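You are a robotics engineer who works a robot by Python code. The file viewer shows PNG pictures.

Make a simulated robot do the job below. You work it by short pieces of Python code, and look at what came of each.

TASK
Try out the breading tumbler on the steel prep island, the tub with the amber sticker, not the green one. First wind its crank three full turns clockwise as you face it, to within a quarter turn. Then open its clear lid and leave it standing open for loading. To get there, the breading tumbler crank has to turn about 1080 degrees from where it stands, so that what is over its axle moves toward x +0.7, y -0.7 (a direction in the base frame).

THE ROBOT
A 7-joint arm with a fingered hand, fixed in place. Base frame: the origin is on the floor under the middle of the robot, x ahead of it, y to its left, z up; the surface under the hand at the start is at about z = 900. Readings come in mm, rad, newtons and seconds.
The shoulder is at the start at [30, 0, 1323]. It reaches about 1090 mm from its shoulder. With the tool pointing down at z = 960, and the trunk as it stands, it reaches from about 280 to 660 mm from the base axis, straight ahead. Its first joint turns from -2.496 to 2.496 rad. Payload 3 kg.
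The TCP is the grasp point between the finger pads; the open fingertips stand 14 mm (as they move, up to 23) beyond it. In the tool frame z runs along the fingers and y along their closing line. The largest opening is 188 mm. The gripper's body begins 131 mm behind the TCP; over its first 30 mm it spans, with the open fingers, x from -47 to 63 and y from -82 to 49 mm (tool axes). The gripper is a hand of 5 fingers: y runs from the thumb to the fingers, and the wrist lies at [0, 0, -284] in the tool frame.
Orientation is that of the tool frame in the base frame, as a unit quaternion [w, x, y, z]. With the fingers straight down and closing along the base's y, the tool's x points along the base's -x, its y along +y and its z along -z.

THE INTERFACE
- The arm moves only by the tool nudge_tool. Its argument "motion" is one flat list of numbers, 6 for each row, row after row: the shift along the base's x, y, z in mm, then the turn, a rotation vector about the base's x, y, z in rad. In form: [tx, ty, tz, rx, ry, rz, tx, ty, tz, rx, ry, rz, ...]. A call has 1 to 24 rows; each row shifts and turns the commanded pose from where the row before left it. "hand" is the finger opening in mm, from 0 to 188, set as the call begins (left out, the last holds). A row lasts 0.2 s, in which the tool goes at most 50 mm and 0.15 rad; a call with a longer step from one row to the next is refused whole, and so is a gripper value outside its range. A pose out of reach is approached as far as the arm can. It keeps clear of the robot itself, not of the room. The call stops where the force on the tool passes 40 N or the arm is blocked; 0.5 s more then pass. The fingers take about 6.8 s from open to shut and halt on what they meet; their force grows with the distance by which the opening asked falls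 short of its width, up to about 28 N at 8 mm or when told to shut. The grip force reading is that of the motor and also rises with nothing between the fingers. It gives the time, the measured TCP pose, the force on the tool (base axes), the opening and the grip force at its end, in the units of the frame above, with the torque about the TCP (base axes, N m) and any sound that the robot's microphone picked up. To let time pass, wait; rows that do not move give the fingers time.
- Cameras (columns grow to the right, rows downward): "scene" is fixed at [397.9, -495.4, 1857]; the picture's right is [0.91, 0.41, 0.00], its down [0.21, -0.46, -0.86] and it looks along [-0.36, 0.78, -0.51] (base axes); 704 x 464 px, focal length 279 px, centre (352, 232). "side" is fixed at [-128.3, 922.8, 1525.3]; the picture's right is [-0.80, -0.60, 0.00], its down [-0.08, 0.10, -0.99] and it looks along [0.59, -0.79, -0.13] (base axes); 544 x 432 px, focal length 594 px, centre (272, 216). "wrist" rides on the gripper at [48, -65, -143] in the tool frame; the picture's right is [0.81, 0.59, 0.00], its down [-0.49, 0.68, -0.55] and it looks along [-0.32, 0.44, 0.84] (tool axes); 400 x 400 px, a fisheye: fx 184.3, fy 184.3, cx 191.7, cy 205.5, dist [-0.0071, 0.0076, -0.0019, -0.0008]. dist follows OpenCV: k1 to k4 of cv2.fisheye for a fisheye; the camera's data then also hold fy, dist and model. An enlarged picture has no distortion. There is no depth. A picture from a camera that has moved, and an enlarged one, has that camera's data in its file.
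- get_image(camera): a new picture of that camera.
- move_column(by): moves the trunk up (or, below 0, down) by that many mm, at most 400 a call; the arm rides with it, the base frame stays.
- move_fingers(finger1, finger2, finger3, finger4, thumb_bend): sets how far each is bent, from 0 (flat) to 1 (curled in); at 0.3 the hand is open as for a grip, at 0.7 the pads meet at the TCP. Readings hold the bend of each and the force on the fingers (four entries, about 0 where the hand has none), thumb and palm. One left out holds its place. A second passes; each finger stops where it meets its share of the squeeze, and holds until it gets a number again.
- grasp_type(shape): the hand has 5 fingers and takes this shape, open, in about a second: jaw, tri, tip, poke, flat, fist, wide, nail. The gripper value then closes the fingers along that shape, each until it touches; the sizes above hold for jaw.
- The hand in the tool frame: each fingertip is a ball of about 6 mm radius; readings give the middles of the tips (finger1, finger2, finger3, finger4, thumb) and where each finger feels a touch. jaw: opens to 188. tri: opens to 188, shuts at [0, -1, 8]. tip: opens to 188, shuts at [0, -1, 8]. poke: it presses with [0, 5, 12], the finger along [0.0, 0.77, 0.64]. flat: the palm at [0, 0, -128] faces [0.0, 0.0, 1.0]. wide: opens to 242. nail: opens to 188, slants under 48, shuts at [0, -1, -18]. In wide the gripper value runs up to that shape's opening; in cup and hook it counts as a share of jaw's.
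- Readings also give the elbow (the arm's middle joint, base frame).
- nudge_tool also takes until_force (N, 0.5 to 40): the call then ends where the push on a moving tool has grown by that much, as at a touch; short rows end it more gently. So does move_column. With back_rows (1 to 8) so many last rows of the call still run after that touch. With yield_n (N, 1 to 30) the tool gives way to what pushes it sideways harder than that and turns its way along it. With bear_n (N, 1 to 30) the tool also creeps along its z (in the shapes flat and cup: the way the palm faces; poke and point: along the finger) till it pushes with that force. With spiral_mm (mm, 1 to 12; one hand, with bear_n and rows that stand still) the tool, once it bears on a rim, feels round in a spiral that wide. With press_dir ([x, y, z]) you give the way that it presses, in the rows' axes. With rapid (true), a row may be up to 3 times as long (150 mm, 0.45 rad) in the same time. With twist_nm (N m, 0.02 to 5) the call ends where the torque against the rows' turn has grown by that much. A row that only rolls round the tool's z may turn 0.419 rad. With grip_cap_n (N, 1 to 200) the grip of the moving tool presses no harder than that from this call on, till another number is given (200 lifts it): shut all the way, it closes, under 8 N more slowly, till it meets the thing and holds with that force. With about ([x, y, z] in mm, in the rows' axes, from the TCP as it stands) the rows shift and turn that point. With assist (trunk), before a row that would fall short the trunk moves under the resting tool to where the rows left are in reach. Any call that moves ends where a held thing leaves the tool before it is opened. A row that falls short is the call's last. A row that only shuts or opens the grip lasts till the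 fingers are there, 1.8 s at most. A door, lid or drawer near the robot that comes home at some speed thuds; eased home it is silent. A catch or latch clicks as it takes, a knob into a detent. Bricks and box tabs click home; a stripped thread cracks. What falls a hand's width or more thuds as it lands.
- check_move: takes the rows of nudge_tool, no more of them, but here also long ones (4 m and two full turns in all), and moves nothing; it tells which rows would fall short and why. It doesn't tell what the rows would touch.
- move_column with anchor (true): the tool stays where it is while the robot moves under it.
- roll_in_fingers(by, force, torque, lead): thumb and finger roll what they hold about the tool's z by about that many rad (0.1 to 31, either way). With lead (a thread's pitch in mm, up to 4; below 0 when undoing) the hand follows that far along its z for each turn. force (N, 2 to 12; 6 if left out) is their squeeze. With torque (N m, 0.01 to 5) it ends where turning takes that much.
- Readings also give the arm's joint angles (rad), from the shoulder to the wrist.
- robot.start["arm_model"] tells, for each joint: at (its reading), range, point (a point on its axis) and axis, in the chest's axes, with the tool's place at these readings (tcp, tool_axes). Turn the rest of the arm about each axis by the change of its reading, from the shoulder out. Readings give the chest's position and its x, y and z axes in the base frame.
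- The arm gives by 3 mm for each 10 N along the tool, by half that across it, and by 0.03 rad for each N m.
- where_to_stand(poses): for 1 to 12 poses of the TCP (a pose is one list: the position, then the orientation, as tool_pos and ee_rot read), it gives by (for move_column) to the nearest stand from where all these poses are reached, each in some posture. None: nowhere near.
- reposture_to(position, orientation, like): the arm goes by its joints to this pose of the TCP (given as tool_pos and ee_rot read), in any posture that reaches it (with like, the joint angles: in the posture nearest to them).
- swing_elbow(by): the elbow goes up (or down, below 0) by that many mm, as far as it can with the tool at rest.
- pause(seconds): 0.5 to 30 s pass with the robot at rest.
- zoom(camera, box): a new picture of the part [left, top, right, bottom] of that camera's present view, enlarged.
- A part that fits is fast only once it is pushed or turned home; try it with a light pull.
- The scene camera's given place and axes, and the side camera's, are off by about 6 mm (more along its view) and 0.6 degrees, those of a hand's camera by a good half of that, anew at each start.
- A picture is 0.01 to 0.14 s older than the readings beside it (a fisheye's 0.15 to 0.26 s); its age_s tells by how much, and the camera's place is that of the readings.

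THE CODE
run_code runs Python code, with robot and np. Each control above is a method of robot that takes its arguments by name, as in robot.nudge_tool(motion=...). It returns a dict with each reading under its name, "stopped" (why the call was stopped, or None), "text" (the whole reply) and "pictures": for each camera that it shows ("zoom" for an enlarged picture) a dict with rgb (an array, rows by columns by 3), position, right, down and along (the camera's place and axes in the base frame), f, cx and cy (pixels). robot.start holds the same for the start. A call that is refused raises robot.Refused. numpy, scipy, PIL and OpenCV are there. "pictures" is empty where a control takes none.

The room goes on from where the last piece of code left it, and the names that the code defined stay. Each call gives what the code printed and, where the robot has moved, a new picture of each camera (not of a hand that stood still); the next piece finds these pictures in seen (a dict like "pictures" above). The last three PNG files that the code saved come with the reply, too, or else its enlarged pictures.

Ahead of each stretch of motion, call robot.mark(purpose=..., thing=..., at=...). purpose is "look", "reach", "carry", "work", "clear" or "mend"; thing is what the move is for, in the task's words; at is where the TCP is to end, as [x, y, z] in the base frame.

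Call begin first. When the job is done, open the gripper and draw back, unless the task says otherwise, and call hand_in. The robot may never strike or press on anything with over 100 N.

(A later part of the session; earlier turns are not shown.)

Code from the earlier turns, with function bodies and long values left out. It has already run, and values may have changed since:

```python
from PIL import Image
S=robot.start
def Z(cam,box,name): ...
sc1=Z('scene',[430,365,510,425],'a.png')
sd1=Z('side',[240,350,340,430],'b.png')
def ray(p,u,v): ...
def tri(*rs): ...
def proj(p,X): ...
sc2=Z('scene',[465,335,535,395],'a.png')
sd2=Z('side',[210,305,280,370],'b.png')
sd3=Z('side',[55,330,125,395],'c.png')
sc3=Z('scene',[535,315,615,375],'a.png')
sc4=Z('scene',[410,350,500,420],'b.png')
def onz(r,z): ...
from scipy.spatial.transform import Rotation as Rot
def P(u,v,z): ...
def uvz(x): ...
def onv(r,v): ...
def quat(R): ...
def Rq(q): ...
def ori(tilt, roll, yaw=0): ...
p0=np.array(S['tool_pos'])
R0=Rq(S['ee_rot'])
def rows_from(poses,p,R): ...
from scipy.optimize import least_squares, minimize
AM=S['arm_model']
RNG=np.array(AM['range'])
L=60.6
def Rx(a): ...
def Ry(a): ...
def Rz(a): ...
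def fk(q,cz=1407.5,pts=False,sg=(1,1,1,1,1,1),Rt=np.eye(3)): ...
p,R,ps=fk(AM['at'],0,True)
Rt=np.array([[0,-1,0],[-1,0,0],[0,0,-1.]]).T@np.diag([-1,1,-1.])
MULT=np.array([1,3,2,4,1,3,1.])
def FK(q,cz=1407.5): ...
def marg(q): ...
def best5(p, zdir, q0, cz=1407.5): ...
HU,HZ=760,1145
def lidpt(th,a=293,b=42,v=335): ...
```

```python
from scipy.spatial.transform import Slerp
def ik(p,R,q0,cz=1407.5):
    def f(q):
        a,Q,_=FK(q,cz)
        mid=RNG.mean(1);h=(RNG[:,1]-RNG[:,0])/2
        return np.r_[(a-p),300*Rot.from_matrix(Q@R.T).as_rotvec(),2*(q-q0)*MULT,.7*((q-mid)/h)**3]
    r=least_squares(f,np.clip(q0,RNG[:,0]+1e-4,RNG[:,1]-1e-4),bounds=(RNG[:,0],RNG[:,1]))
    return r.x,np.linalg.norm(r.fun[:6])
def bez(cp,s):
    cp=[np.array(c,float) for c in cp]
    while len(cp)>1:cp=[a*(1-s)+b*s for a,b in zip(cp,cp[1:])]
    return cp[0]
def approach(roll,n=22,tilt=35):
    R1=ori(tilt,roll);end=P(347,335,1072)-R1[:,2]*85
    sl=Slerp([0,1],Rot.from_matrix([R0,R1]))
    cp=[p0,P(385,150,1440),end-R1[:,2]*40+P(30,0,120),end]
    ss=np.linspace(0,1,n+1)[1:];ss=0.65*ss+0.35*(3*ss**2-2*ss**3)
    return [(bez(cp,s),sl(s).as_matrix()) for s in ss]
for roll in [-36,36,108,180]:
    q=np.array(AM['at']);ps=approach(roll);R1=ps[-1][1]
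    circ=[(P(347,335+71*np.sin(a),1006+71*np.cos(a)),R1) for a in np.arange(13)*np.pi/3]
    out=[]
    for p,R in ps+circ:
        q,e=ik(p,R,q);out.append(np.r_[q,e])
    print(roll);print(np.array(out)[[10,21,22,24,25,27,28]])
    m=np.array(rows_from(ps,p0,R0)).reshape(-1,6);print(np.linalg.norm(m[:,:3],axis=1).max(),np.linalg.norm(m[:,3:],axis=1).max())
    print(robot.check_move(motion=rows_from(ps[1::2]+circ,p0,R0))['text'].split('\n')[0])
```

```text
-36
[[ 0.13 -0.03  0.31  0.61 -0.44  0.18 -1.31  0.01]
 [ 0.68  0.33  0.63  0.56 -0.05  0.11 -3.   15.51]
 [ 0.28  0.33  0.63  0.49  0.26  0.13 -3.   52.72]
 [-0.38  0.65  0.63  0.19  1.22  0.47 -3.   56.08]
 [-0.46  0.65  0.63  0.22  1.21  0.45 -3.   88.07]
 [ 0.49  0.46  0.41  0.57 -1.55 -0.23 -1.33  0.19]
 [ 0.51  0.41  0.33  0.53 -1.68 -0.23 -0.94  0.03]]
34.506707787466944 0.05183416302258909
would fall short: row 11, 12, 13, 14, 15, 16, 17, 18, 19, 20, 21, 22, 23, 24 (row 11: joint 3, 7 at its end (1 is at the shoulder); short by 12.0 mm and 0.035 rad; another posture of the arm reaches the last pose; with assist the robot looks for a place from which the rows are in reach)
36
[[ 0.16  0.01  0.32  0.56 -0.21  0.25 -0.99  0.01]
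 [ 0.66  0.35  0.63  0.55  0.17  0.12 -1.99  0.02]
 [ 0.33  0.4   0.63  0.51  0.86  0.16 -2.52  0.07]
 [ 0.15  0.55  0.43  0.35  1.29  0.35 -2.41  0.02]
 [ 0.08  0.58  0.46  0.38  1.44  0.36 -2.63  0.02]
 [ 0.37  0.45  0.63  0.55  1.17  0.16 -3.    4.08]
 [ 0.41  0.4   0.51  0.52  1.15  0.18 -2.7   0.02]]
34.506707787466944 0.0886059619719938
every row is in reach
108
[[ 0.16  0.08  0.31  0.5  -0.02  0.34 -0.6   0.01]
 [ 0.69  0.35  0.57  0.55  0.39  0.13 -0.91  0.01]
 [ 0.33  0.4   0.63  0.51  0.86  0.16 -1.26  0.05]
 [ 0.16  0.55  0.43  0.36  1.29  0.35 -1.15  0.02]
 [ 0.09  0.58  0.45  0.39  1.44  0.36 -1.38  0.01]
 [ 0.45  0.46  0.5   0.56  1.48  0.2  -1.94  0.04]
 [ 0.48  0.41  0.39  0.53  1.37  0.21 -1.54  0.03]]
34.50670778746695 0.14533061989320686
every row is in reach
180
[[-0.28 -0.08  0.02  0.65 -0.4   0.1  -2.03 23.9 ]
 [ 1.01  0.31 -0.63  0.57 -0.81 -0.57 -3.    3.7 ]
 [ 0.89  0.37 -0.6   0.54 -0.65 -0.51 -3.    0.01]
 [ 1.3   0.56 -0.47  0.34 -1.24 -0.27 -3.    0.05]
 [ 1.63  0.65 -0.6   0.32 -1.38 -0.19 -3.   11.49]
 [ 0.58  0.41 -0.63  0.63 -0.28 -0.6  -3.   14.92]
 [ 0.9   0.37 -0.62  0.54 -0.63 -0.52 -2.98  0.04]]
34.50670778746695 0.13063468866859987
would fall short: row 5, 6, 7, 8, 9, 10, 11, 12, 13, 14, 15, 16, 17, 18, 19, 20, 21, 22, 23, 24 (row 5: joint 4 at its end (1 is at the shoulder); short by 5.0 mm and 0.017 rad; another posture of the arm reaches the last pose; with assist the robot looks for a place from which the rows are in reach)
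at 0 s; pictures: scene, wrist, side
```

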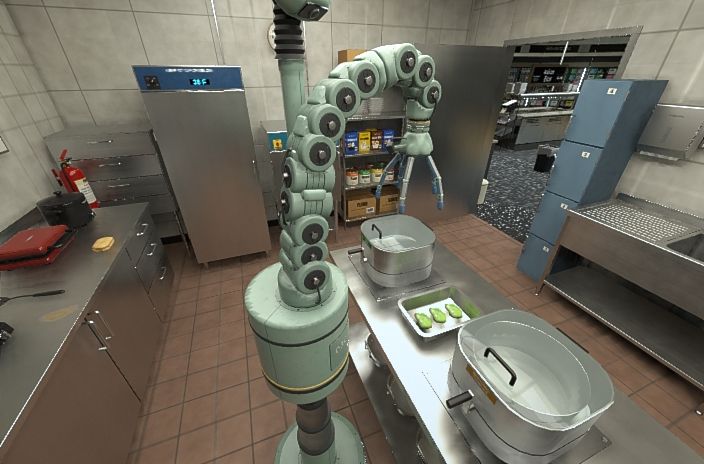

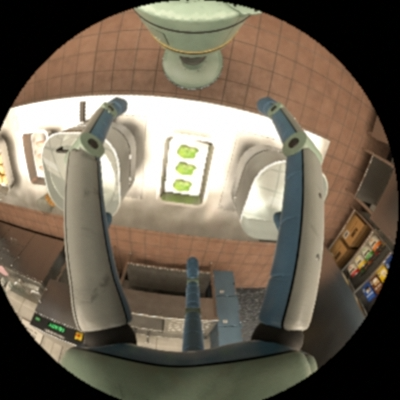

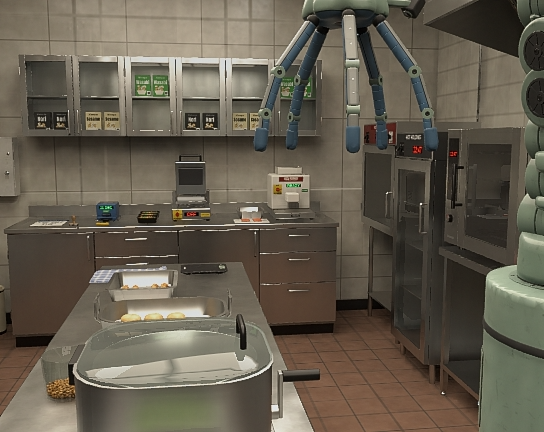

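```python
TILT=33
def approach(n=30,tilt=TILT):
    R1=ori(tilt,180);end=P(345,335,1077)-R1[:,2]*85
    cp=[p0,P(400,170,1450),end-R1[:,2]*30+P(45,0,130),end]
    out=[]
    for t in np.linspace(0,1,n+1)[1:]:
        s=0.65*t+0.35*(3*t**2-2*t**3);s2=0.85*t+0.15*(3*t**2-2*t**3)
        out.append((bez(cp,s),ori(90+(tilt-90)*s**1.3,-45+225*s2)))
    return out
AP=approach();R1=AP[-1][1]
circ=[(P(345,335+71*np.sin(a),1006+71*np.cos(a)),R1) for a in np.arange(13)*np.pi/3]
q=np.array(AM['at']);out=[]
for p,R in AP+circ[:7]:
    q,e=ik(p,R,q);out.append(np.r_[uvz(p),q,e])
print(np.array(out)[::2])
m=np.array(rows_from(AP,p0,R0)).reshape(-1,6);print(np.linalg.norm(m[:,:3],axis=1).max(),np.linalg.norm(m[:,3:],axis=1).max())
print(robot.check_move(motion=rows_from(AP[2::3]+circ,p0,R0))['text'])
print(robot.check_move(motion=rows_from(AP[:24],p0,R0))['text'])
```

```text
[[ 382.1   -38.92 1517.56   -0.93    0.06   -0.01    0.28    0.02    0.61
    -0.52    0.  ]
 [ 383.24   -4.9  1504.64   -0.84    0.04   -0.01    0.31    0.02    0.58
    -0.37    0.  ]
 [ 382.38   32.67 1487.94   -0.73    0.02   -0.01    0.35    0.03    0.53
    -0.23    0.  ]
 [ 379.04   72.35 1467.31   -0.61   -0.     -0.01    0.4     0.04    0.48
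    -0.1     0.  ]
 [ 373.06  112.72 1442.84   -0.47   -0.02   -0.      0.45    0.07    0.41
     0.02    0.01]
 [ 364.58  152.37 1414.83   -0.32   -0.03    0.01    0.49    0.11    0.35
     0.11    0.01]
 [ 353.99  190.01 1383.84   -0.15   -0.03    0.03    0.54    0.17    0.28
     0.16    0.01]
 [ 341.92  224.48 1350.61    0.03   -0.02    0.08    0.57    0.23    0.21
     0.18    0.01]
 [ 329.14  254.85 1316.03    0.21    0.01    0.15    0.6     0.3     0.15
     0.16    0.01]
 [ 316.46  280.43 1281.08    0.39    0.06    0.23    0.62    0.34    0.1
     0.11    0.01]
 [ 304.64  300.85 1246.76    0.55    0.12    0.32    0.63    0.36    0.06
     0.07    0.01]
 [ 294.31  316.06 1214.02    0.66    0.18    0.4     0.63    0.39    0.05
     0.04    0.01]
 [ 285.87  326.33 1183.73    0.72    0.25    0.46    0.61    0.43    0.06
     0.04    0.01]
 [ 279.53  332.27 1156.64    0.74    0.3     0.49    0.59    0.5     0.09
     0.05    0.  ]
 [ 275.2   334.74 1133.36    0.74    0.34    0.5     0.56    0.61    0.14
     0.09    0.  ]
 [ 345.    335.   1077.      0.37    0.41    0.58    0.51    0.96    0.19
    -0.08    0.02]
 [ 345.    396.49  970.5     0.22    0.56    0.39    0.35    1.33    0.36
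     0.08    0.02]
 [ 345.    273.51  970.5     0.23    0.55    0.48    0.48    1.42    0.32
    -0.47    0.03]
 [ 345.    335.   1077.      0.5     0.42    0.37    0.52    1.36    0.23
    -0.28    0.03]]
24.957072578801093 0.14668325721850795
every row is in reach
fingertips at the last pose, as now bent (base frame): [[564.0, -43.0, 1099.0], [495.0, -60.0, 1005.0], [412.0, 23.0, 1005.0], [429.0, 92.0, 1099.0], [523.0, 51.0, 1157.0]]
every row is in reach
fingertips at the last pose, as now bent (base frame): [[514.0, -10.0, 1254.0], [494.0, -98.0, 1178.0], [393.0, -75.0, 1123.0], [351.0, 27.0, 1165.0], [426.0, 66.0, 1246.0]]
at 0 s; pictures: scene, wrist, side
```

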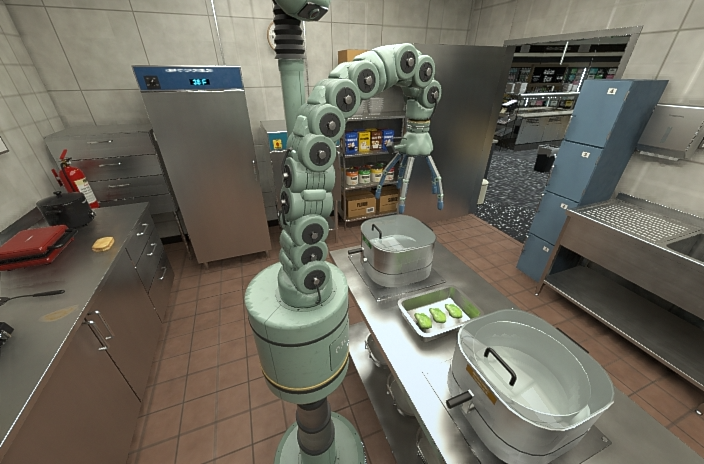

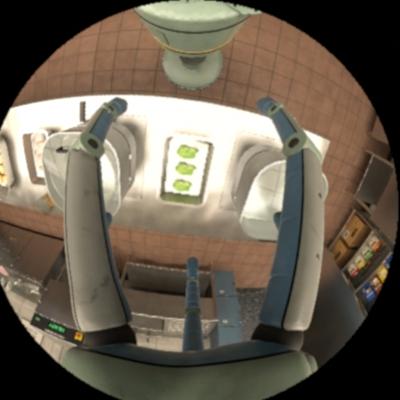

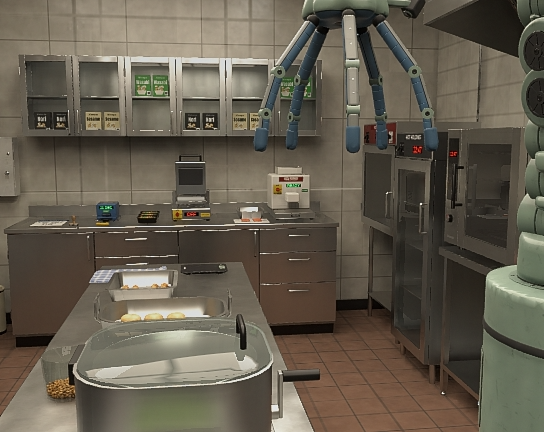

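```python
def approach(n=30,tilt=TILT):
    R1=ori(tilt,180);end=P(345,335,1077)-R1[:,2]*85
    cp=[p0,P(410,170,1450),end-R1[:,2]*30+P(55,0,130),end]
    out=[]
    for t in np.linspace(0,1,n+1)[1:]:
        s=0.65*t+0.35*(3*t**2-2*t**3);s2=0.85*t+0.15*(3*t**2-2*t**3)
        out.append((bez(cp,s),ori(90+(tilt-90)*s**1.8,-45+225*s2)))
    return out
AP=approach()
m=np.array(rows_from(AP,p0,R0)).reshape(-1,6);print(np.linalg.norm(m[:,:3],axis=1).max(),np.linalg.norm(m[:,3:],axis=1).max())
c1=robot.check_move(motion=rows_from(AP[2::3]+circ,p0,R0));c2=robot.check_move(motion=rows_from(AP[:24],p0,R0))
print(c1['text'],c2['text'])
CP,CR=p0.copy(),R0.copy()
def show(r):
    global last
    last=r
    print('stopped',r['stopped'],'t',r['time'],'uvz',uvz(r['tool_pos']),'cmd',uvz(CP),'rot err',Rot.from_matrix(Rq(r['ee_rot'])@CR.T).as_rotvec()*57.3,'F uvz',uvz(r['force']),'T',uvz(r['ft_torque']))
    print(r['text'])
def go(poses,**kw):
    global CP,CR
    r=robot.nudge_tool(motion=rows_from(poses,CP,CR),**kw)
    CP,CR=np.array(poses[-1][0]),poses[-1][1]
    show(r)
    if r['stopped']:CP,CR=np.array(r['tool_pos']),Rq(r['ee_rot'])
    return r
if c1['text'].startswith('every') and c2['text'].startswith('every'):
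    robot.mark(purpose='reach',thing='breading tumbler crank',at=[float(x) for x in P(345,335,1077)])
    r=go(AP[:24],hand=66)
    wA=robot.get_image(camera='wrist')['pictures']['wrist']
```

```text
24.907999873415275 0.14720345559093698
every row is in reach
fingertips at the last pose, as now bent (base frame): [[564.0, -43.0, 1099.0], [495.0, -61.0, 1005.0], [412.0, 23.0, 1005.0], [430.0, 91.0, 1099.0], [523.0, 51.0, 1157.0]] every row is in reach
fingertips at the last pose, as now bent (base frame): [[520.0, -5.0, 1250.0], [496.0, -96.0, 1179.0], [392.0, -75.0, 1127.0], [352.0, 28.0, 1167.0], [431.0, 72.0, 1242.0]]
stopped None t 5.3 uvz [ 293.45  318.34 1199.2 ] cmd [ 294.    321.78 1198.52] rot err [ 0.12 -0.1  -0.06] F uvz [ 0.28 -0.28  0.7 ] T [-0.01  0.02  0.01]
time: 5.3
tool_pos: [432.6, -17.6, 1199.2]
ee_rot: [-0.256, 0.936, -0.027, 0.242]
force: [0.0, 0.4, 0.7]
ft_torque: [0.01, -0.02, 0.01]
grip_width: 66.0
finger_force: 0.1
shape: jaw
bend: [0.56, 0.56, 0.56, 0.56, 0.56]
finger forces: [0.0, 0.0, 0.0, 0.1, 0.0, 0.0]
fingertips: [[37.1, -11.8, 7.6], [22.7, 31.7, 7.4], [-22.6, 32.5, 7.2], [-37.0, -11.7, 6.8], [-0.2, -39.1, 7.1]]
joint angles: [0.628, 0.197, 0.415, 0.623, 0.155, 0.04, 0.379]
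elbow: [181.3, -243.5, 1599.1]
joints allow a turn about the tool's z of: [3.491, -4.712]
trunk travel left (down, up): [-431.0, 59.0]
chest position: [-0.4, -0.0, 1407.5]
chest axes: [[1.0, 0.0, 0.0002], [0.0, 1.0, -0.0001], [-0.0002, 0.0001, 1.0]]
at 5 s; pictures: scene, wrist, side
```

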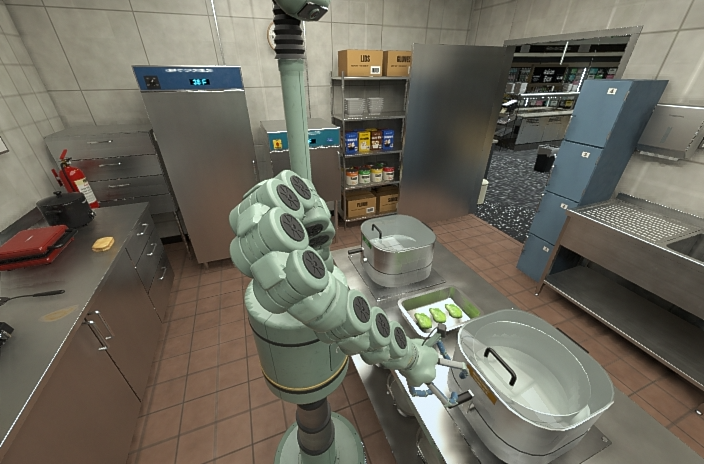

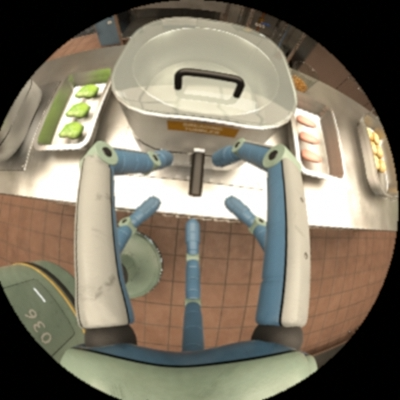

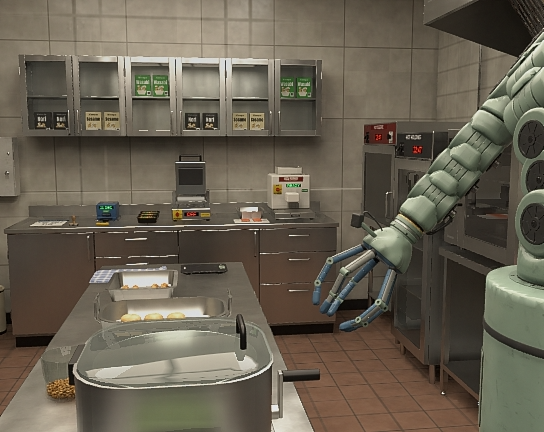

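```python
from PIL import ImageDraw
def tips(r):return np.array(r['tool_pos'])+np.array(r['fingertips'])@Rq(r['ee_rot']).T
def ann(p,pts,name,scale=2):
    im=Image.fromarray(p['rgb']);im=im.resize((im.width*scale,im.height*scale),Image.LANCZOS);d=ImageDraw.Draw(im)
    for X in pts:
        u,v=(proj(p,X))*scale;d.ellipse([u-3,v-3,u+3,v+3],outline=(255,0,0))
    im.save(name)
feat=[P(315,335,1072),P(387,335,1072),P(390,335,1001),P(467,290,1148),P(467,380,1148),P(467,335,1187)]
rA=last
wA1=Z('wrist',[150,130,240,220],'a.png');ann(wA1,feat+list(tips(last)),'a.png')
sdA=Z('side',[260,270,400,425],'b.png');ann(sdA,feat+list(tips(last)),'b.png')
wA2=Z('wrist',[160,50,260,150],'c.png');ann(wA2,feat+list(tips(last)),'c.png')
```

```text
a.png {'position': array([ 403.2,  -37. , 1361. ]), 'right': array([ 0.76, -0.65,  0.06]), 'down': array([-0.64, -0.76, -0.14]), 'along': array([ 0.14,  0.06, -0.99]), 'f': 754.6, 'cx': 184.4, 'cy': 337.6, 'age_s': 0.228} (400, 400, 3)
b.png {'position': array([-128.3,  922.8, 1525.3]), 'right': array([-0.8, -0.6,  0. ]), 'down': array([-0.08,  0.1 , -0.99]), 'along': array([ 0.59, -0.79, -0.13]), 'f': 1654.0, 'cx': 110.3, 'cy': -150.5, 'age_s': 0.074} (432, 544, 3)
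c.png {'position': array([ 403.2,  -37. , 1361. ]), 'right': array([ 0.76, -0.65,  0.06]), 'down': array([-0.64, -0.76, -0.14]), 'along': array([ 0.14,  0.06, -0.99]), 'f': 444.8, 'cx': 133.4, 'cy': 538.4, 'age_s': 0.228} (400, 400, 3)
at 5 s; pictures: a.png, b.png, c.png
```

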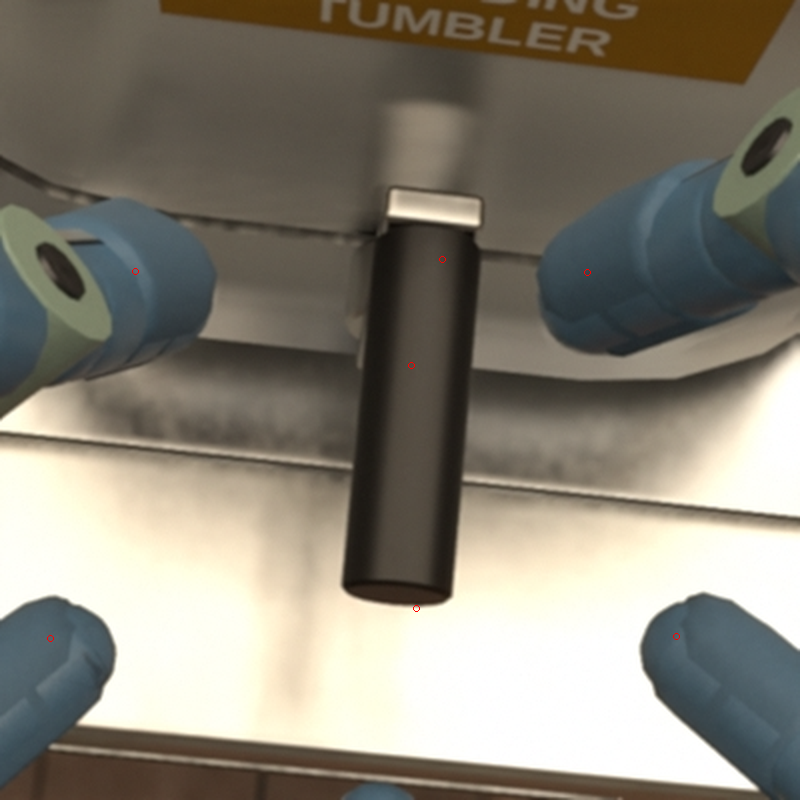

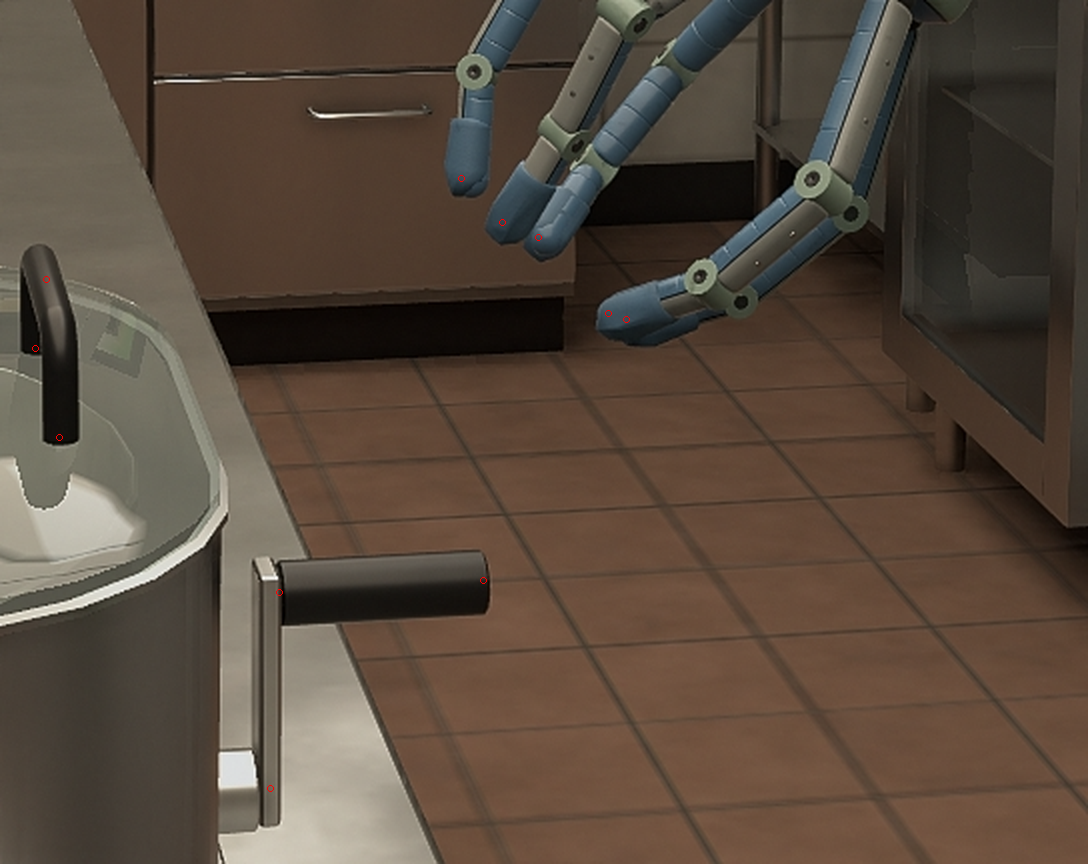

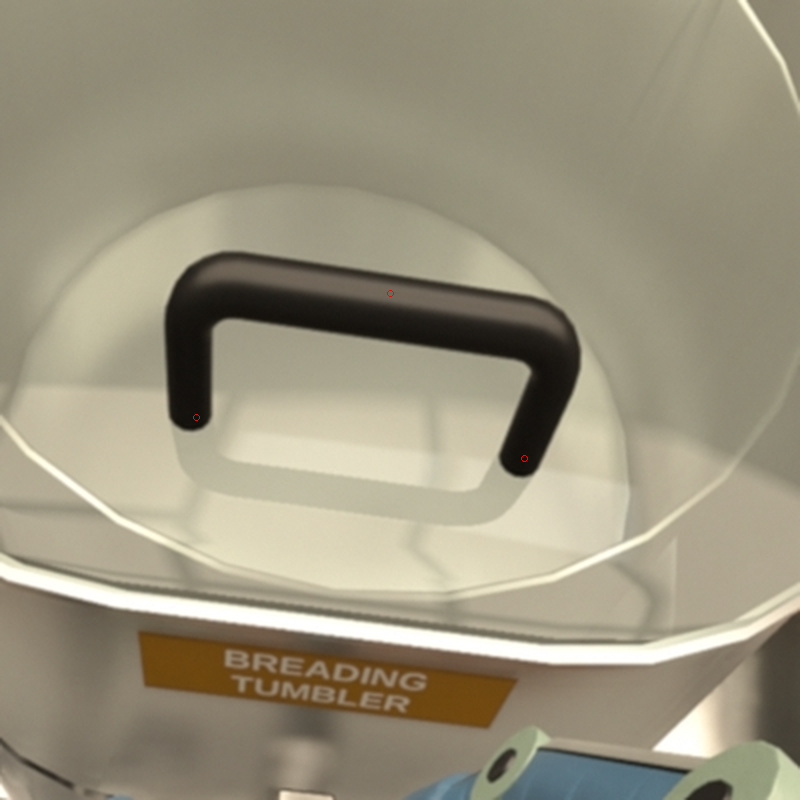

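```python
end0=AP[-1][0];end1=P(282,331,1092)
seg=[(p+(end1-end0)*(i+1)/6,R) for i,(p,R) in enumerate(AP[24:])]
print([uvz(p) for p,R in seg])
R1=AP[-1][1]
circ=[(P(347,331+71*np.sin(a),1005+71*np.cos(a)),R1) for a in np.arange(18)*np.pi/3]
c=robot.check_move(motion=rows_from(seg+circ,CP,CR));print(c['text'])
if c['text'].startswith('every'):
    r=go(seg)
    rB=last
    feat=[P(317,331,1072),P(389,331,1072),P(392,331,1001),P(468,287,1148),P(468,377,1148),P(468,332,1185)]
    wB1=Z('wrist',[120,90,240,210],'a.png');ann(wB1,feat+list(tips(last)),'a.png')
    sdB=Z('side',[260,310,400,425],'b.png');ann(sdB,feat+list(tips(last)),'b.png')
    scB=Z('scene',[400,360,500,430],'c.png');ann(scB,feat+list(tips(last)),'c.png')
```

```text
[array([ 290.74,  325.67, 1178.52]), array([ 287.99,  328.46, 1159.32]), array([ 285.75,  330.27, 1141.  ]), array([ 284.02,  331.21, 1123.63]), array([ 282.78,  331.41, 1107.28]), array([ 282.,  331., 1092.])]
every row is in reach
fingertips at the last pose, as now bent (base frame): [[470.0, 39.0, 1047.0], [444.0, 32.0, 1010.0], [411.0, 64.0, 1010.0], [418.0, 90.0, 1047.0], [454.0, 75.0, 1070.0]]
stopped None t 7.0 uvz [ 280.3  328.8 1092.5] cmd [ 282.  331. 1092.] rot err [-0.14 -0.11 -0.06] F uvz [-0.   -0.28 -0.1 ] T [-0.01  0.03 -0.04]
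time: 7.0
tool_pos: [430.7, -34.3, 1092.5]
ee_rot: [-0.44, 0.812, -0.336, 0.184]
force: [-0.2, 0.2, -0.1]
ft_torque: [0.01, -0.03, -0.04]
grip_width: 66.0
finger_force: 0.1
shape: jaw
bend: [0.56, 0.56, 0.56, 0.56, 0.56]
finger forces: [0.1, 0.0, 0.1, 0.0, 0.1, 0.1]
fingertips: [[37.1, -11.8, 7.6], [22.7, 31.7, 7.4], [-22.6, 32.5, 7.2], [-37.0, -11.7, 6.8], [-0.2, -39.1, 7.1]]
joint angles: [0.593, 0.391, 0.641, 0.524, 0.396, 0.157, 0.241]
elbow: [146.8, -289.1, 1433.5]
joints allow a turn about the tool's z of: [3.316, -3.142]
trunk travel left (down, up): [-431.0, 59.0]
chest position: [-0.5, -0.1, 1407.5]
chest axes: [[1.0, 0.0, 0.0002], [0.0, 1.0, -0.0001], [-0.0002, 0.0001, 1.0]]
a.png {'position': array([ 405.2, -126.5, 1226.2]), 'right': array([ 0.35, -0.8 , -0.49]), 'down': array([-0.93, -0.24, -0.27]), 'along': array([ 0.1 ,  0.55, -0.83]), 'f': 500.3, 'cx': 241.9, 'cy': 387.1, 'age_s': 0.25} (400, 400, 3)
b.png {'position': array([-128.3,  922.8, 1525.3]), 'right': array([-0.8, -0.6,  0. ]), 'down': array([-0.08,  0.1 , -0.99]), 'along': array([ 0.59, -0.79, -0.13]), 'f': 2229.3, 'cx': 54.1, 'cy': -353.1, 'age_s': 0.096} (432, 544, 3)
c.png {'position': array([ 397.9, -495.4, 1857. ]), 'right': array([0.91, 0.41, 0.  ]), 'down': array([ 0.21, -0.46, -0.86]), 'along': array([-0.36,  0.78, -0.51]), 'f': 1852.2, 'cx': -297.6, 'cy': -848.5, 'age_s': 0.092} (464, 704, 3)
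at 7 s; pictures: scene, wrist, side, a.png, b.png, c.png
```

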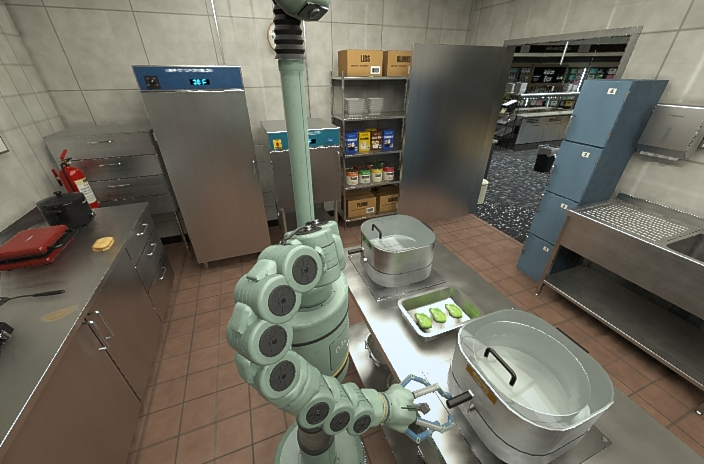

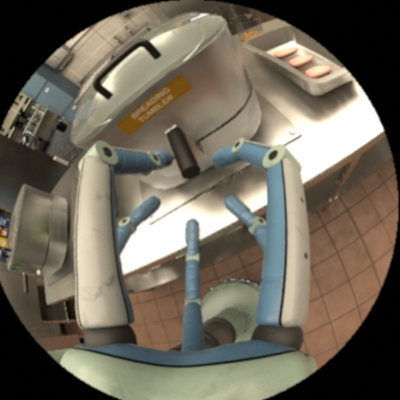

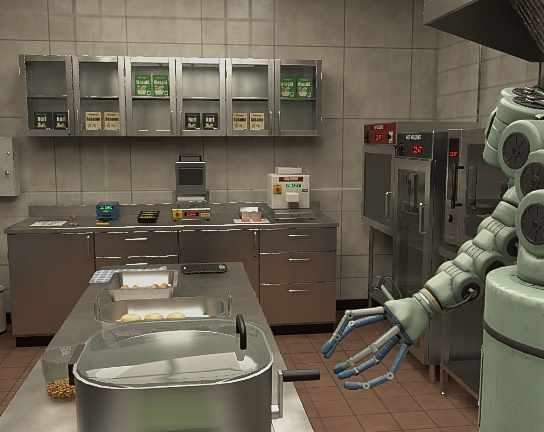

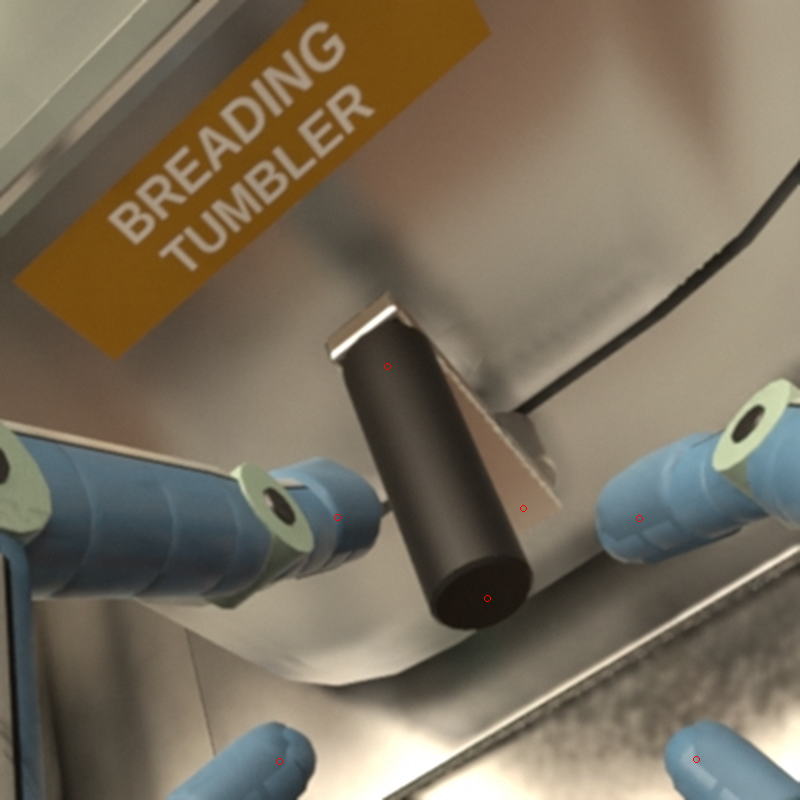

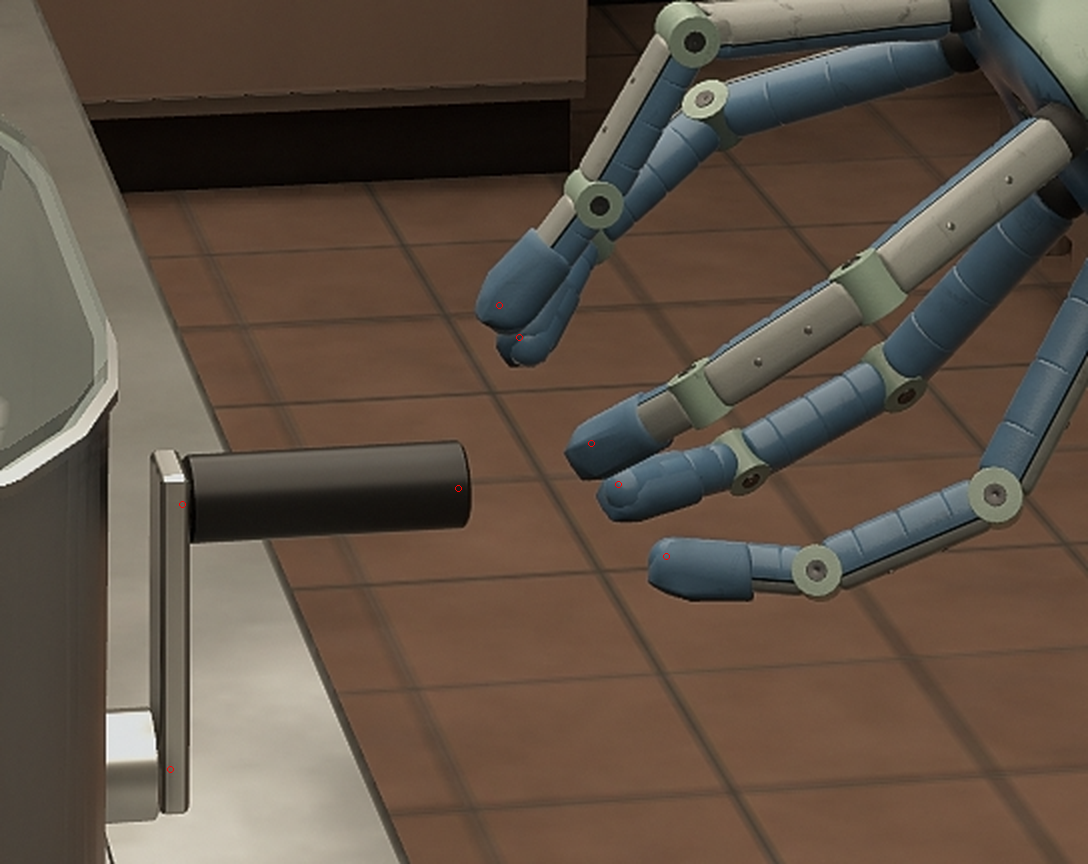

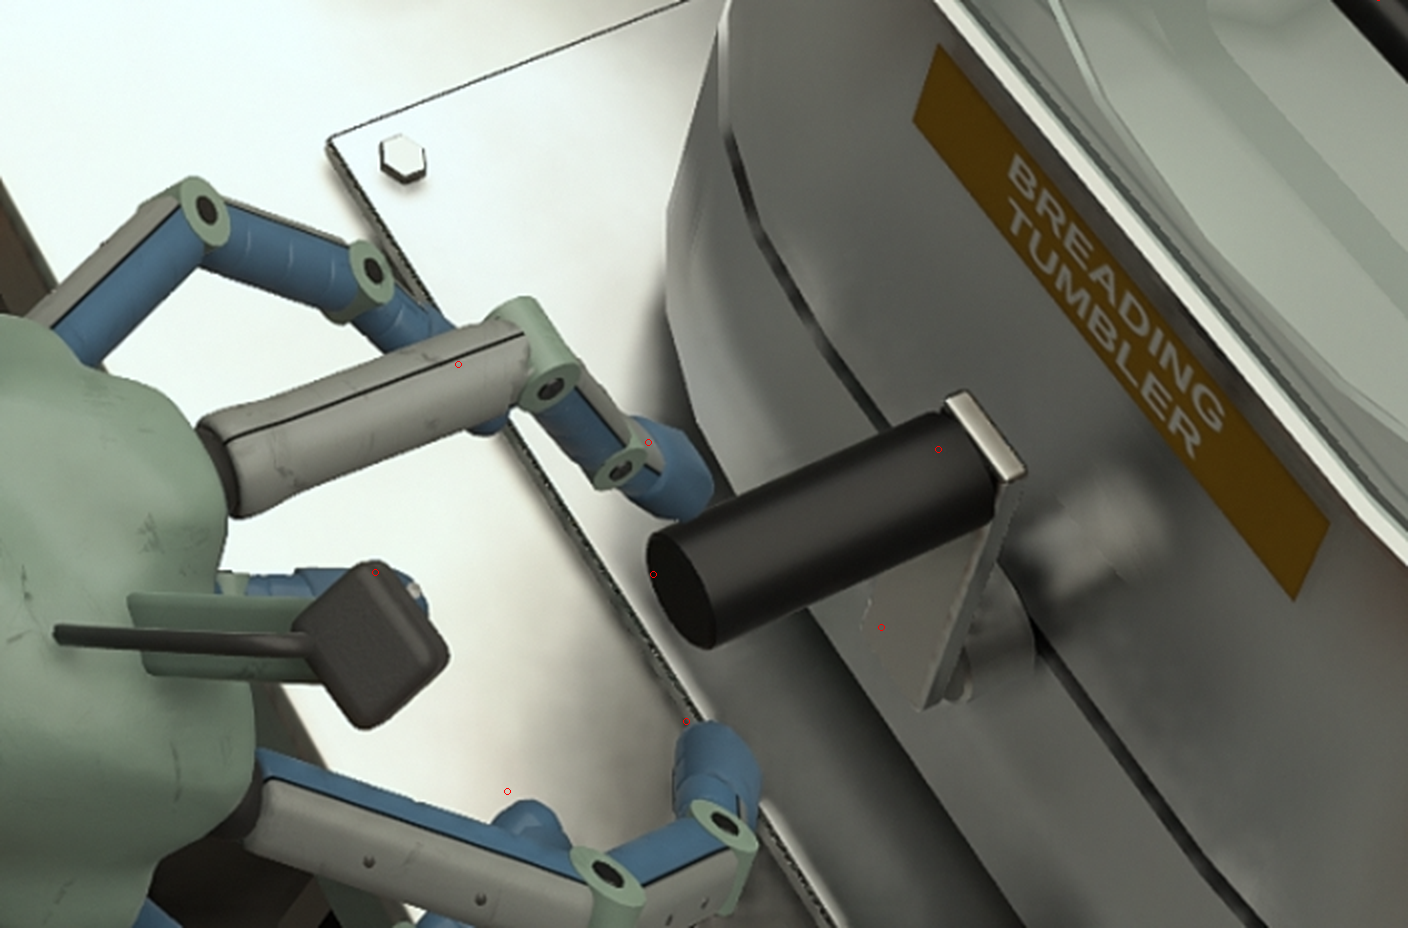

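```python
h=lambda a,b:(a/2,b/2)
obs={'gend':[('sc',sc1,(183,305)),('sd',sd1,(432,132)),('w',wA1,h(397,591)),('w',wB1,h(481,592))],
'armtop':[('sc',sc1,(361,215)),('sd',sd1,(217,118)),('w',wA1,h(435,207)),('w',wB1,h(361,328))],
'armbotR':[('sc',sc1,(325,376)),('w',wB1,h(563,509))],
'footA':[('sc',sc2,(243,160)),('sd',sd2,(261,290)),('w',wA2,h(190,415))],
'footB':[('sc',sc2,(441,381)),('sd',sd2,(233,184)),('w',wA2,h(520,460))],
'hA':[('sc',sc3,(218,96)),('sd',sd3,(128,226))],'hB':[('sc',sc3,(462,286)),('sd',sd3,(196,97))],
'sBL':[('sc',sc4,(423,126)),('w',wA2,h(146,687)),('w',wB1,h(117,359)),('w',wA1,h(162,12))],
'sBR':[('sc',sc4,(613,366)),('w',wA2,h(488,728)),('w',wB1,h(491,33)),('w',wA1,h(746,83))],
'sTL':[('sc',sc4,(436,88)),('w',wA2,h(138,631)),('w',wB1,h(14,281))],
'sTR':[('sc',sc4,(631,327)),('w',wA2,h(518,679))]}
T=tips(rB)
known=[('sd',sdB,h(523,343),T[0]),('sd',sdB,h(622,497),T[1]),('sd',sdB,h(673,565),T[2]),('sd',sdB,h(591,456),T[3]),('sd',sdB,h(503,308),T[4]),
('sc',scB,h(686,490),T[4]),('sc',scB,h(712,745),T[0]),('sc',scB,h(527,823),T[1]),('sc',scB,h(487,412),T[2]),
('w',wB1,h(345,515),T[4]),('w',wB1,h(632,522),T[0]),('w',wB1,h(285,755),T[3]),('w',wB1,h(697,752),T[1])]
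names=list(obs);ci={'sc':0,'sd':1,'w':2}
def corr(p,c):
    A=np.c_[p['right'],p['down'],p['along']];B=A@Rot.from_rotvec(c[3:]).as_matrix()
    q=dict(p);q.update(position=p['position']+A@c[:3],right=B[:,0],down=B[:,1],along=B[:,2]);return q
def res(x):
    C=x[:18].reshape(3,6);X=x[18:].reshape(-1,3);o=[]
    for n,Xi in zip(names,X):
        for c,p,px in obs[n]:
            a,d=ray(corr(p,C[ci[c]]),*px);o+=list(np.cross(Xi-a,d)/0.7)
    for c,p,px,Xi in known:
        a,d=ray(corr(p,C[ci[c]]),*px);o+=list(np.cross(Xi-a,d)/2.5)
    o+=list((C/np.array([[4,4,8,.007,.007,.007]]*2+[[2.5,2.5,4,.004,.004,.004]])).ravel())
    return np.array(o)
x0=np.r_[np.zeros(18),np.concatenate([tri(*[ray(p,*px) for c,p,px in obs[n]])[0] for n in names])]
sol=least_squares(res,x0,x_scale='jac');CC=sol.x[:18].reshape(3,6);print(sol.cost,CC[:,:3],np.degrees(CC[:,3:]))
for n,Xi in zip(names,sol.x[18:].reshape(-1,3)):print(n,uvz(Xi))
vv=uvz(sol.x[18:21])[1]
for n,px in dict(hubtop=(190,294),hubbot=(190,374),gtop=(300,107),gbot=(300,170),groot=(232,142),face=(174,200)).items(): print(n,onv(ray(corr(sd1,CC[1]),*px),vv))
print('arm near edge', onv(ray(corr(sd1,CC[1]),224,128),vv-11),onv(ray(corr(sd1,CC[1]),224,369),vv-11))
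```

```text
135.6390937567701 [[-4.56 -0.83 -9.39]
 [ 0.86  0.87  7.77]
 [ 0.33  0.91 -2.63]] [[ 0.46 -0.08  0.21]
 [-0.   -0.04 -0.13]
 [-0.19 -0.07 -0.3 ]]
gend [ 315.6   331.04 1074.61]
armtop [ 391.56  331.58 1082.91]
armbotR [392.57 338.88 988.44]
footA [ 465.7   287.07 1149.31]
footB [ 465.47  377.76 1148.97]
hA [ 767.99  282.09 1138.33]
hB [ 768.13  380.11 1138.41]
sBL [ 415.24  276.88 1100.32]
sBR [ 414.57  386.8  1100.15]
sTL [ 414.86  276.93 1128.08]
sTR [ 414.05  387.06 1128.57]
hubtop [ 401.83  331.04 1019.38]
hubbot [401.74 331.04 989.48]
gtop [ 362.77  331.04 1086.36]
gbot [ 362.59  331.04 1063.08]
groot [ 387.02  331.04 1074.81]
face [ 407.63  331.04 1054.6 ]
arm near edge [ 391.65  320.04 1084.7 ] [391.27 320.04 996.03]
at 7 s; pictures: none, as the robot has not moved
```

```python
seg=[(P(292,331.5,1085),R1),(P(305,332,1080),R1),(P(320,332,1078.7),R1),(P(334,332,1078.7),R1),(P(344,332,1078.7),R1),(P(349,332,1078.7),R1)]
r=go(seg,hand=50)
print([uvz(t) for t in tips(r)])
w=Z('wrist',[120,110,260,250],'a.png')
w=Z('side',[260,330,370,425],'b.png')
```

```text
stopped None t 8.6 uvz [ 349.66  330.71 1078.7 ] cmd [ 349.   332.  1078.7] rot err [-0.27 -0.01  0.1 ] F uvz [-0.14  0.28  0.4 ] T [ 0.05 -0.02  0.04]
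time: 8.6
tool_pos: [481.1, 13.4, 1078.7]
ee_rot: [-0.439, 0.813, -0.335, 0.183]
force: [0.1, -0.3, 0.4]
ft_torque: [0.02, 0.05, 0.04]
grip_width: 50.4
finger_force: 0.1
shape: jaw
bend: [0.6, 0.6, 0.6, 0.59, 0.59]
finger forces: [0.0, 0.0, 0.0, 0.0, 0.0, 0.0]
fingertips: [[29.1, -10.5, 7.8], [18.6, 24.9, 8.5], [-18.4, 25.1, 8.1], [-30.2, -10.0, 6.9], [-0.2, -30.9, 7.2]]
joint angles: [0.36, 0.405, 0.604, 0.513, 0.923, 0.175, -0.077]
elbow: [221.1, -258.4, 1427.2]
joints allow a turn about the tool's z of: [3.316, -2.967]
trunk travel left (down, up): [-431.0, 59.0]
chest position: [0.2, 0.3, 1406.8]
chest axes: [[1.0, 0.0, -0.0001], [0.0, 1.0, -0.0001], [0.0001, 0.0001, 1.0]]
[array([ 361.99,  359.78, 1083.32]), array([ 343.18,  349.41, 1053.27]), array([ 342.67,  312.41, 1053.2 ]), array([ 360.86,  300.48, 1083.19]), array([ 372.6 ,  330.4 , 1100.62])]
a.png {'position': array([ 453.4,  -80.4, 1213.3]), 'right': array([ 0.35, -0.8 , -0.49]), 'down': array([-0.93, -0.24, -0.27]), 'along': array([ 0.1 ,  0.55, -0.83]), 'f': 450.8, 'cx': 205.2, 'cy': 277.9, 'age_s': 0.245} (400, 400, 3)
b.png {'position': array([-128.3,  922.8, 1525.3]), 'right': array([-0.8, -0.6,  0. ]), 'down': array([-0.08,  0.1 , -0.99]), 'along': array([ 0.59, -0.79, -0.13]), 'f': 2698.7, 'cx': 76.5, 'cy': -518.4, 'age_s': 0.091} (432, 544, 3)
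at 9 s; pictures: scene, wrist, side, a.png, b.png
```

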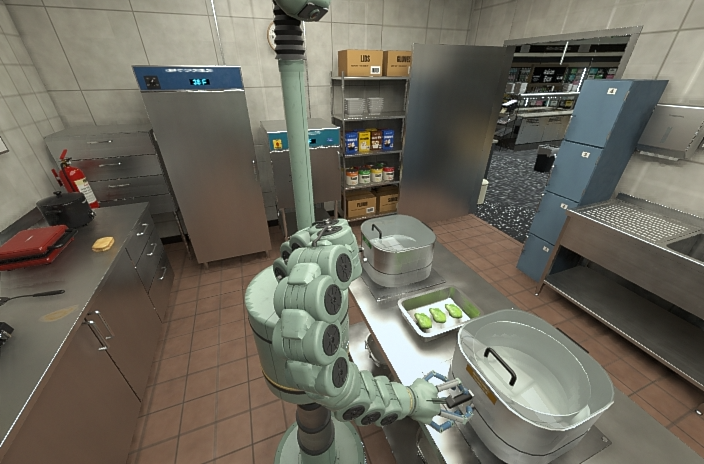

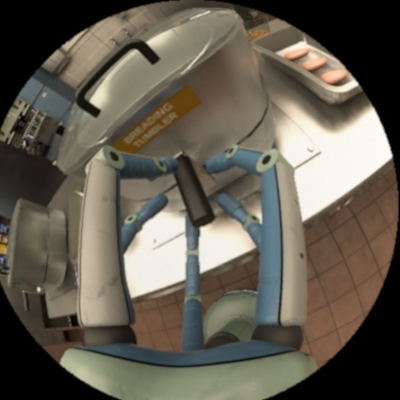

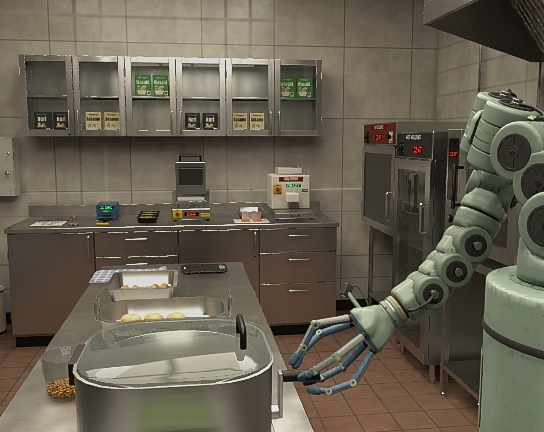

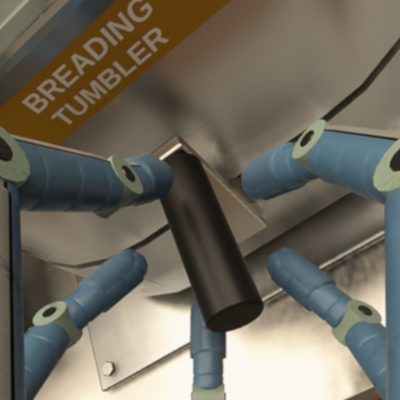

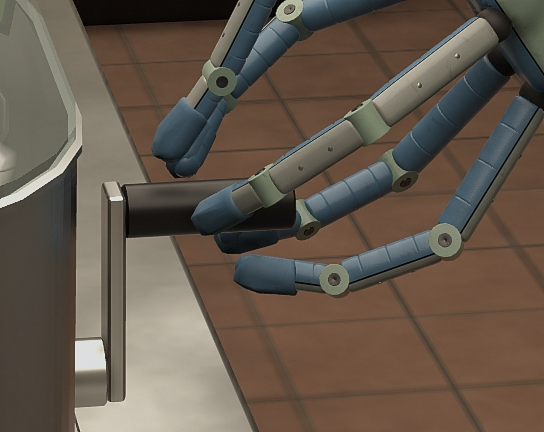

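```python
r=go([(CP,CR)],hand=0,grip_cap_n=18)
print([uvz(t) for t in tips(r)])
w=Z('wrist',[120,110,260,250],'a.png')
w=Z('side',[260,330,370,425],'b.png')
```

```text
stopped None t 10.4 uvz [ 349.59  331.07 1078.8 ] cmd [ 349.   332.  1078.7] rot err [-0.03 -0.11  0.11] F uvz [ 0.64 -1.2  -0.4 ] T [-0.08  0.16  0.  ]
time: 10.4
tool_pos: [481.3, 13.1, 1078.8]
ee_rot: [-0.441, 0.812, -0.335, 0.183]
force: [-0.4, 1.3, -0.4]
mean force: [0.12, -0.12, 0.0]
ft_torque: [0.06, -0.17, 0.0]
grip_width: 20.4
finger_force: 13.5
shape: jaw
bend: [0.67, 0.66, 0.66, 0.66, 0.65]
finger forces: [12.4, 11.0, 11.6, 11.3, 13.1, 0.0]
fingertips: [[12.3, -4.7, 7.2], [9.5, 11.7, 8.2], [-9.8, 12.7, 8.2], [-14.5, -5.0, 6.8], [0.3, -15.5, 6.9]]
touch: [[8.9, -2.4, 8.2], [6.1, 9.7, 6.6], [-8.2, 11.4, 6.4], [-10.9, -4.1, 8.5], [0.3, -14.6, 8.3]]
joint angles: [0.36, 0.407, 0.606, 0.511, 0.922, 0.176, -0.079]
elbow: [220.1, -258.3, 1428.5]
joints allow a turn about the tool's z of: [3.316, -2.967]
trunk travel left (down, up): [-431.0, 59.0]
chest position: [0.1, 0.1, 1406.9]
chest axes: [[1.0, 0.0, -0.0001], [0.0, 1.0, 0.0], [0.0001, 0.0, 1.0]]
[array([ 358.21,  343.35, 1078.85]), array([ 350.13,  340.59, 1064.54]), array([ 349.55,  321.29, 1063.67]), array([ 357.99,  316.55, 1079.27]), array([ 363.81,  331.32, 1088.06])]
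a.png {'position': array([ 454.7,  -80.9, 1212.6]), 'right': array([ 0.35, -0.8 , -0.49]), 'down': array([-0.93, -0.24, -0.28]), 'along': array([ 0.1 ,  0.55, -0.83]), 'f': 450.8, 'cx': 205.2, 'cy': 277.9, 'age_s': 0.239} (400, 400, 3)
b.png {'position': array([-128.3,  922.8, 1525.3]), 'right': array([-0.8, -0.6,  0. ]), 'down': array([-0.08,  0.1 , -0.99]), 'along': array([ 0.59, -0.79, -0.13]), 'f': 2698.7, 'cx': 76.5, 'cy': -518.4, 'age_s': 0.085} (432, 544, 3)
at 10 s; pictures: scene, wrist, side, a.png, b.png
```

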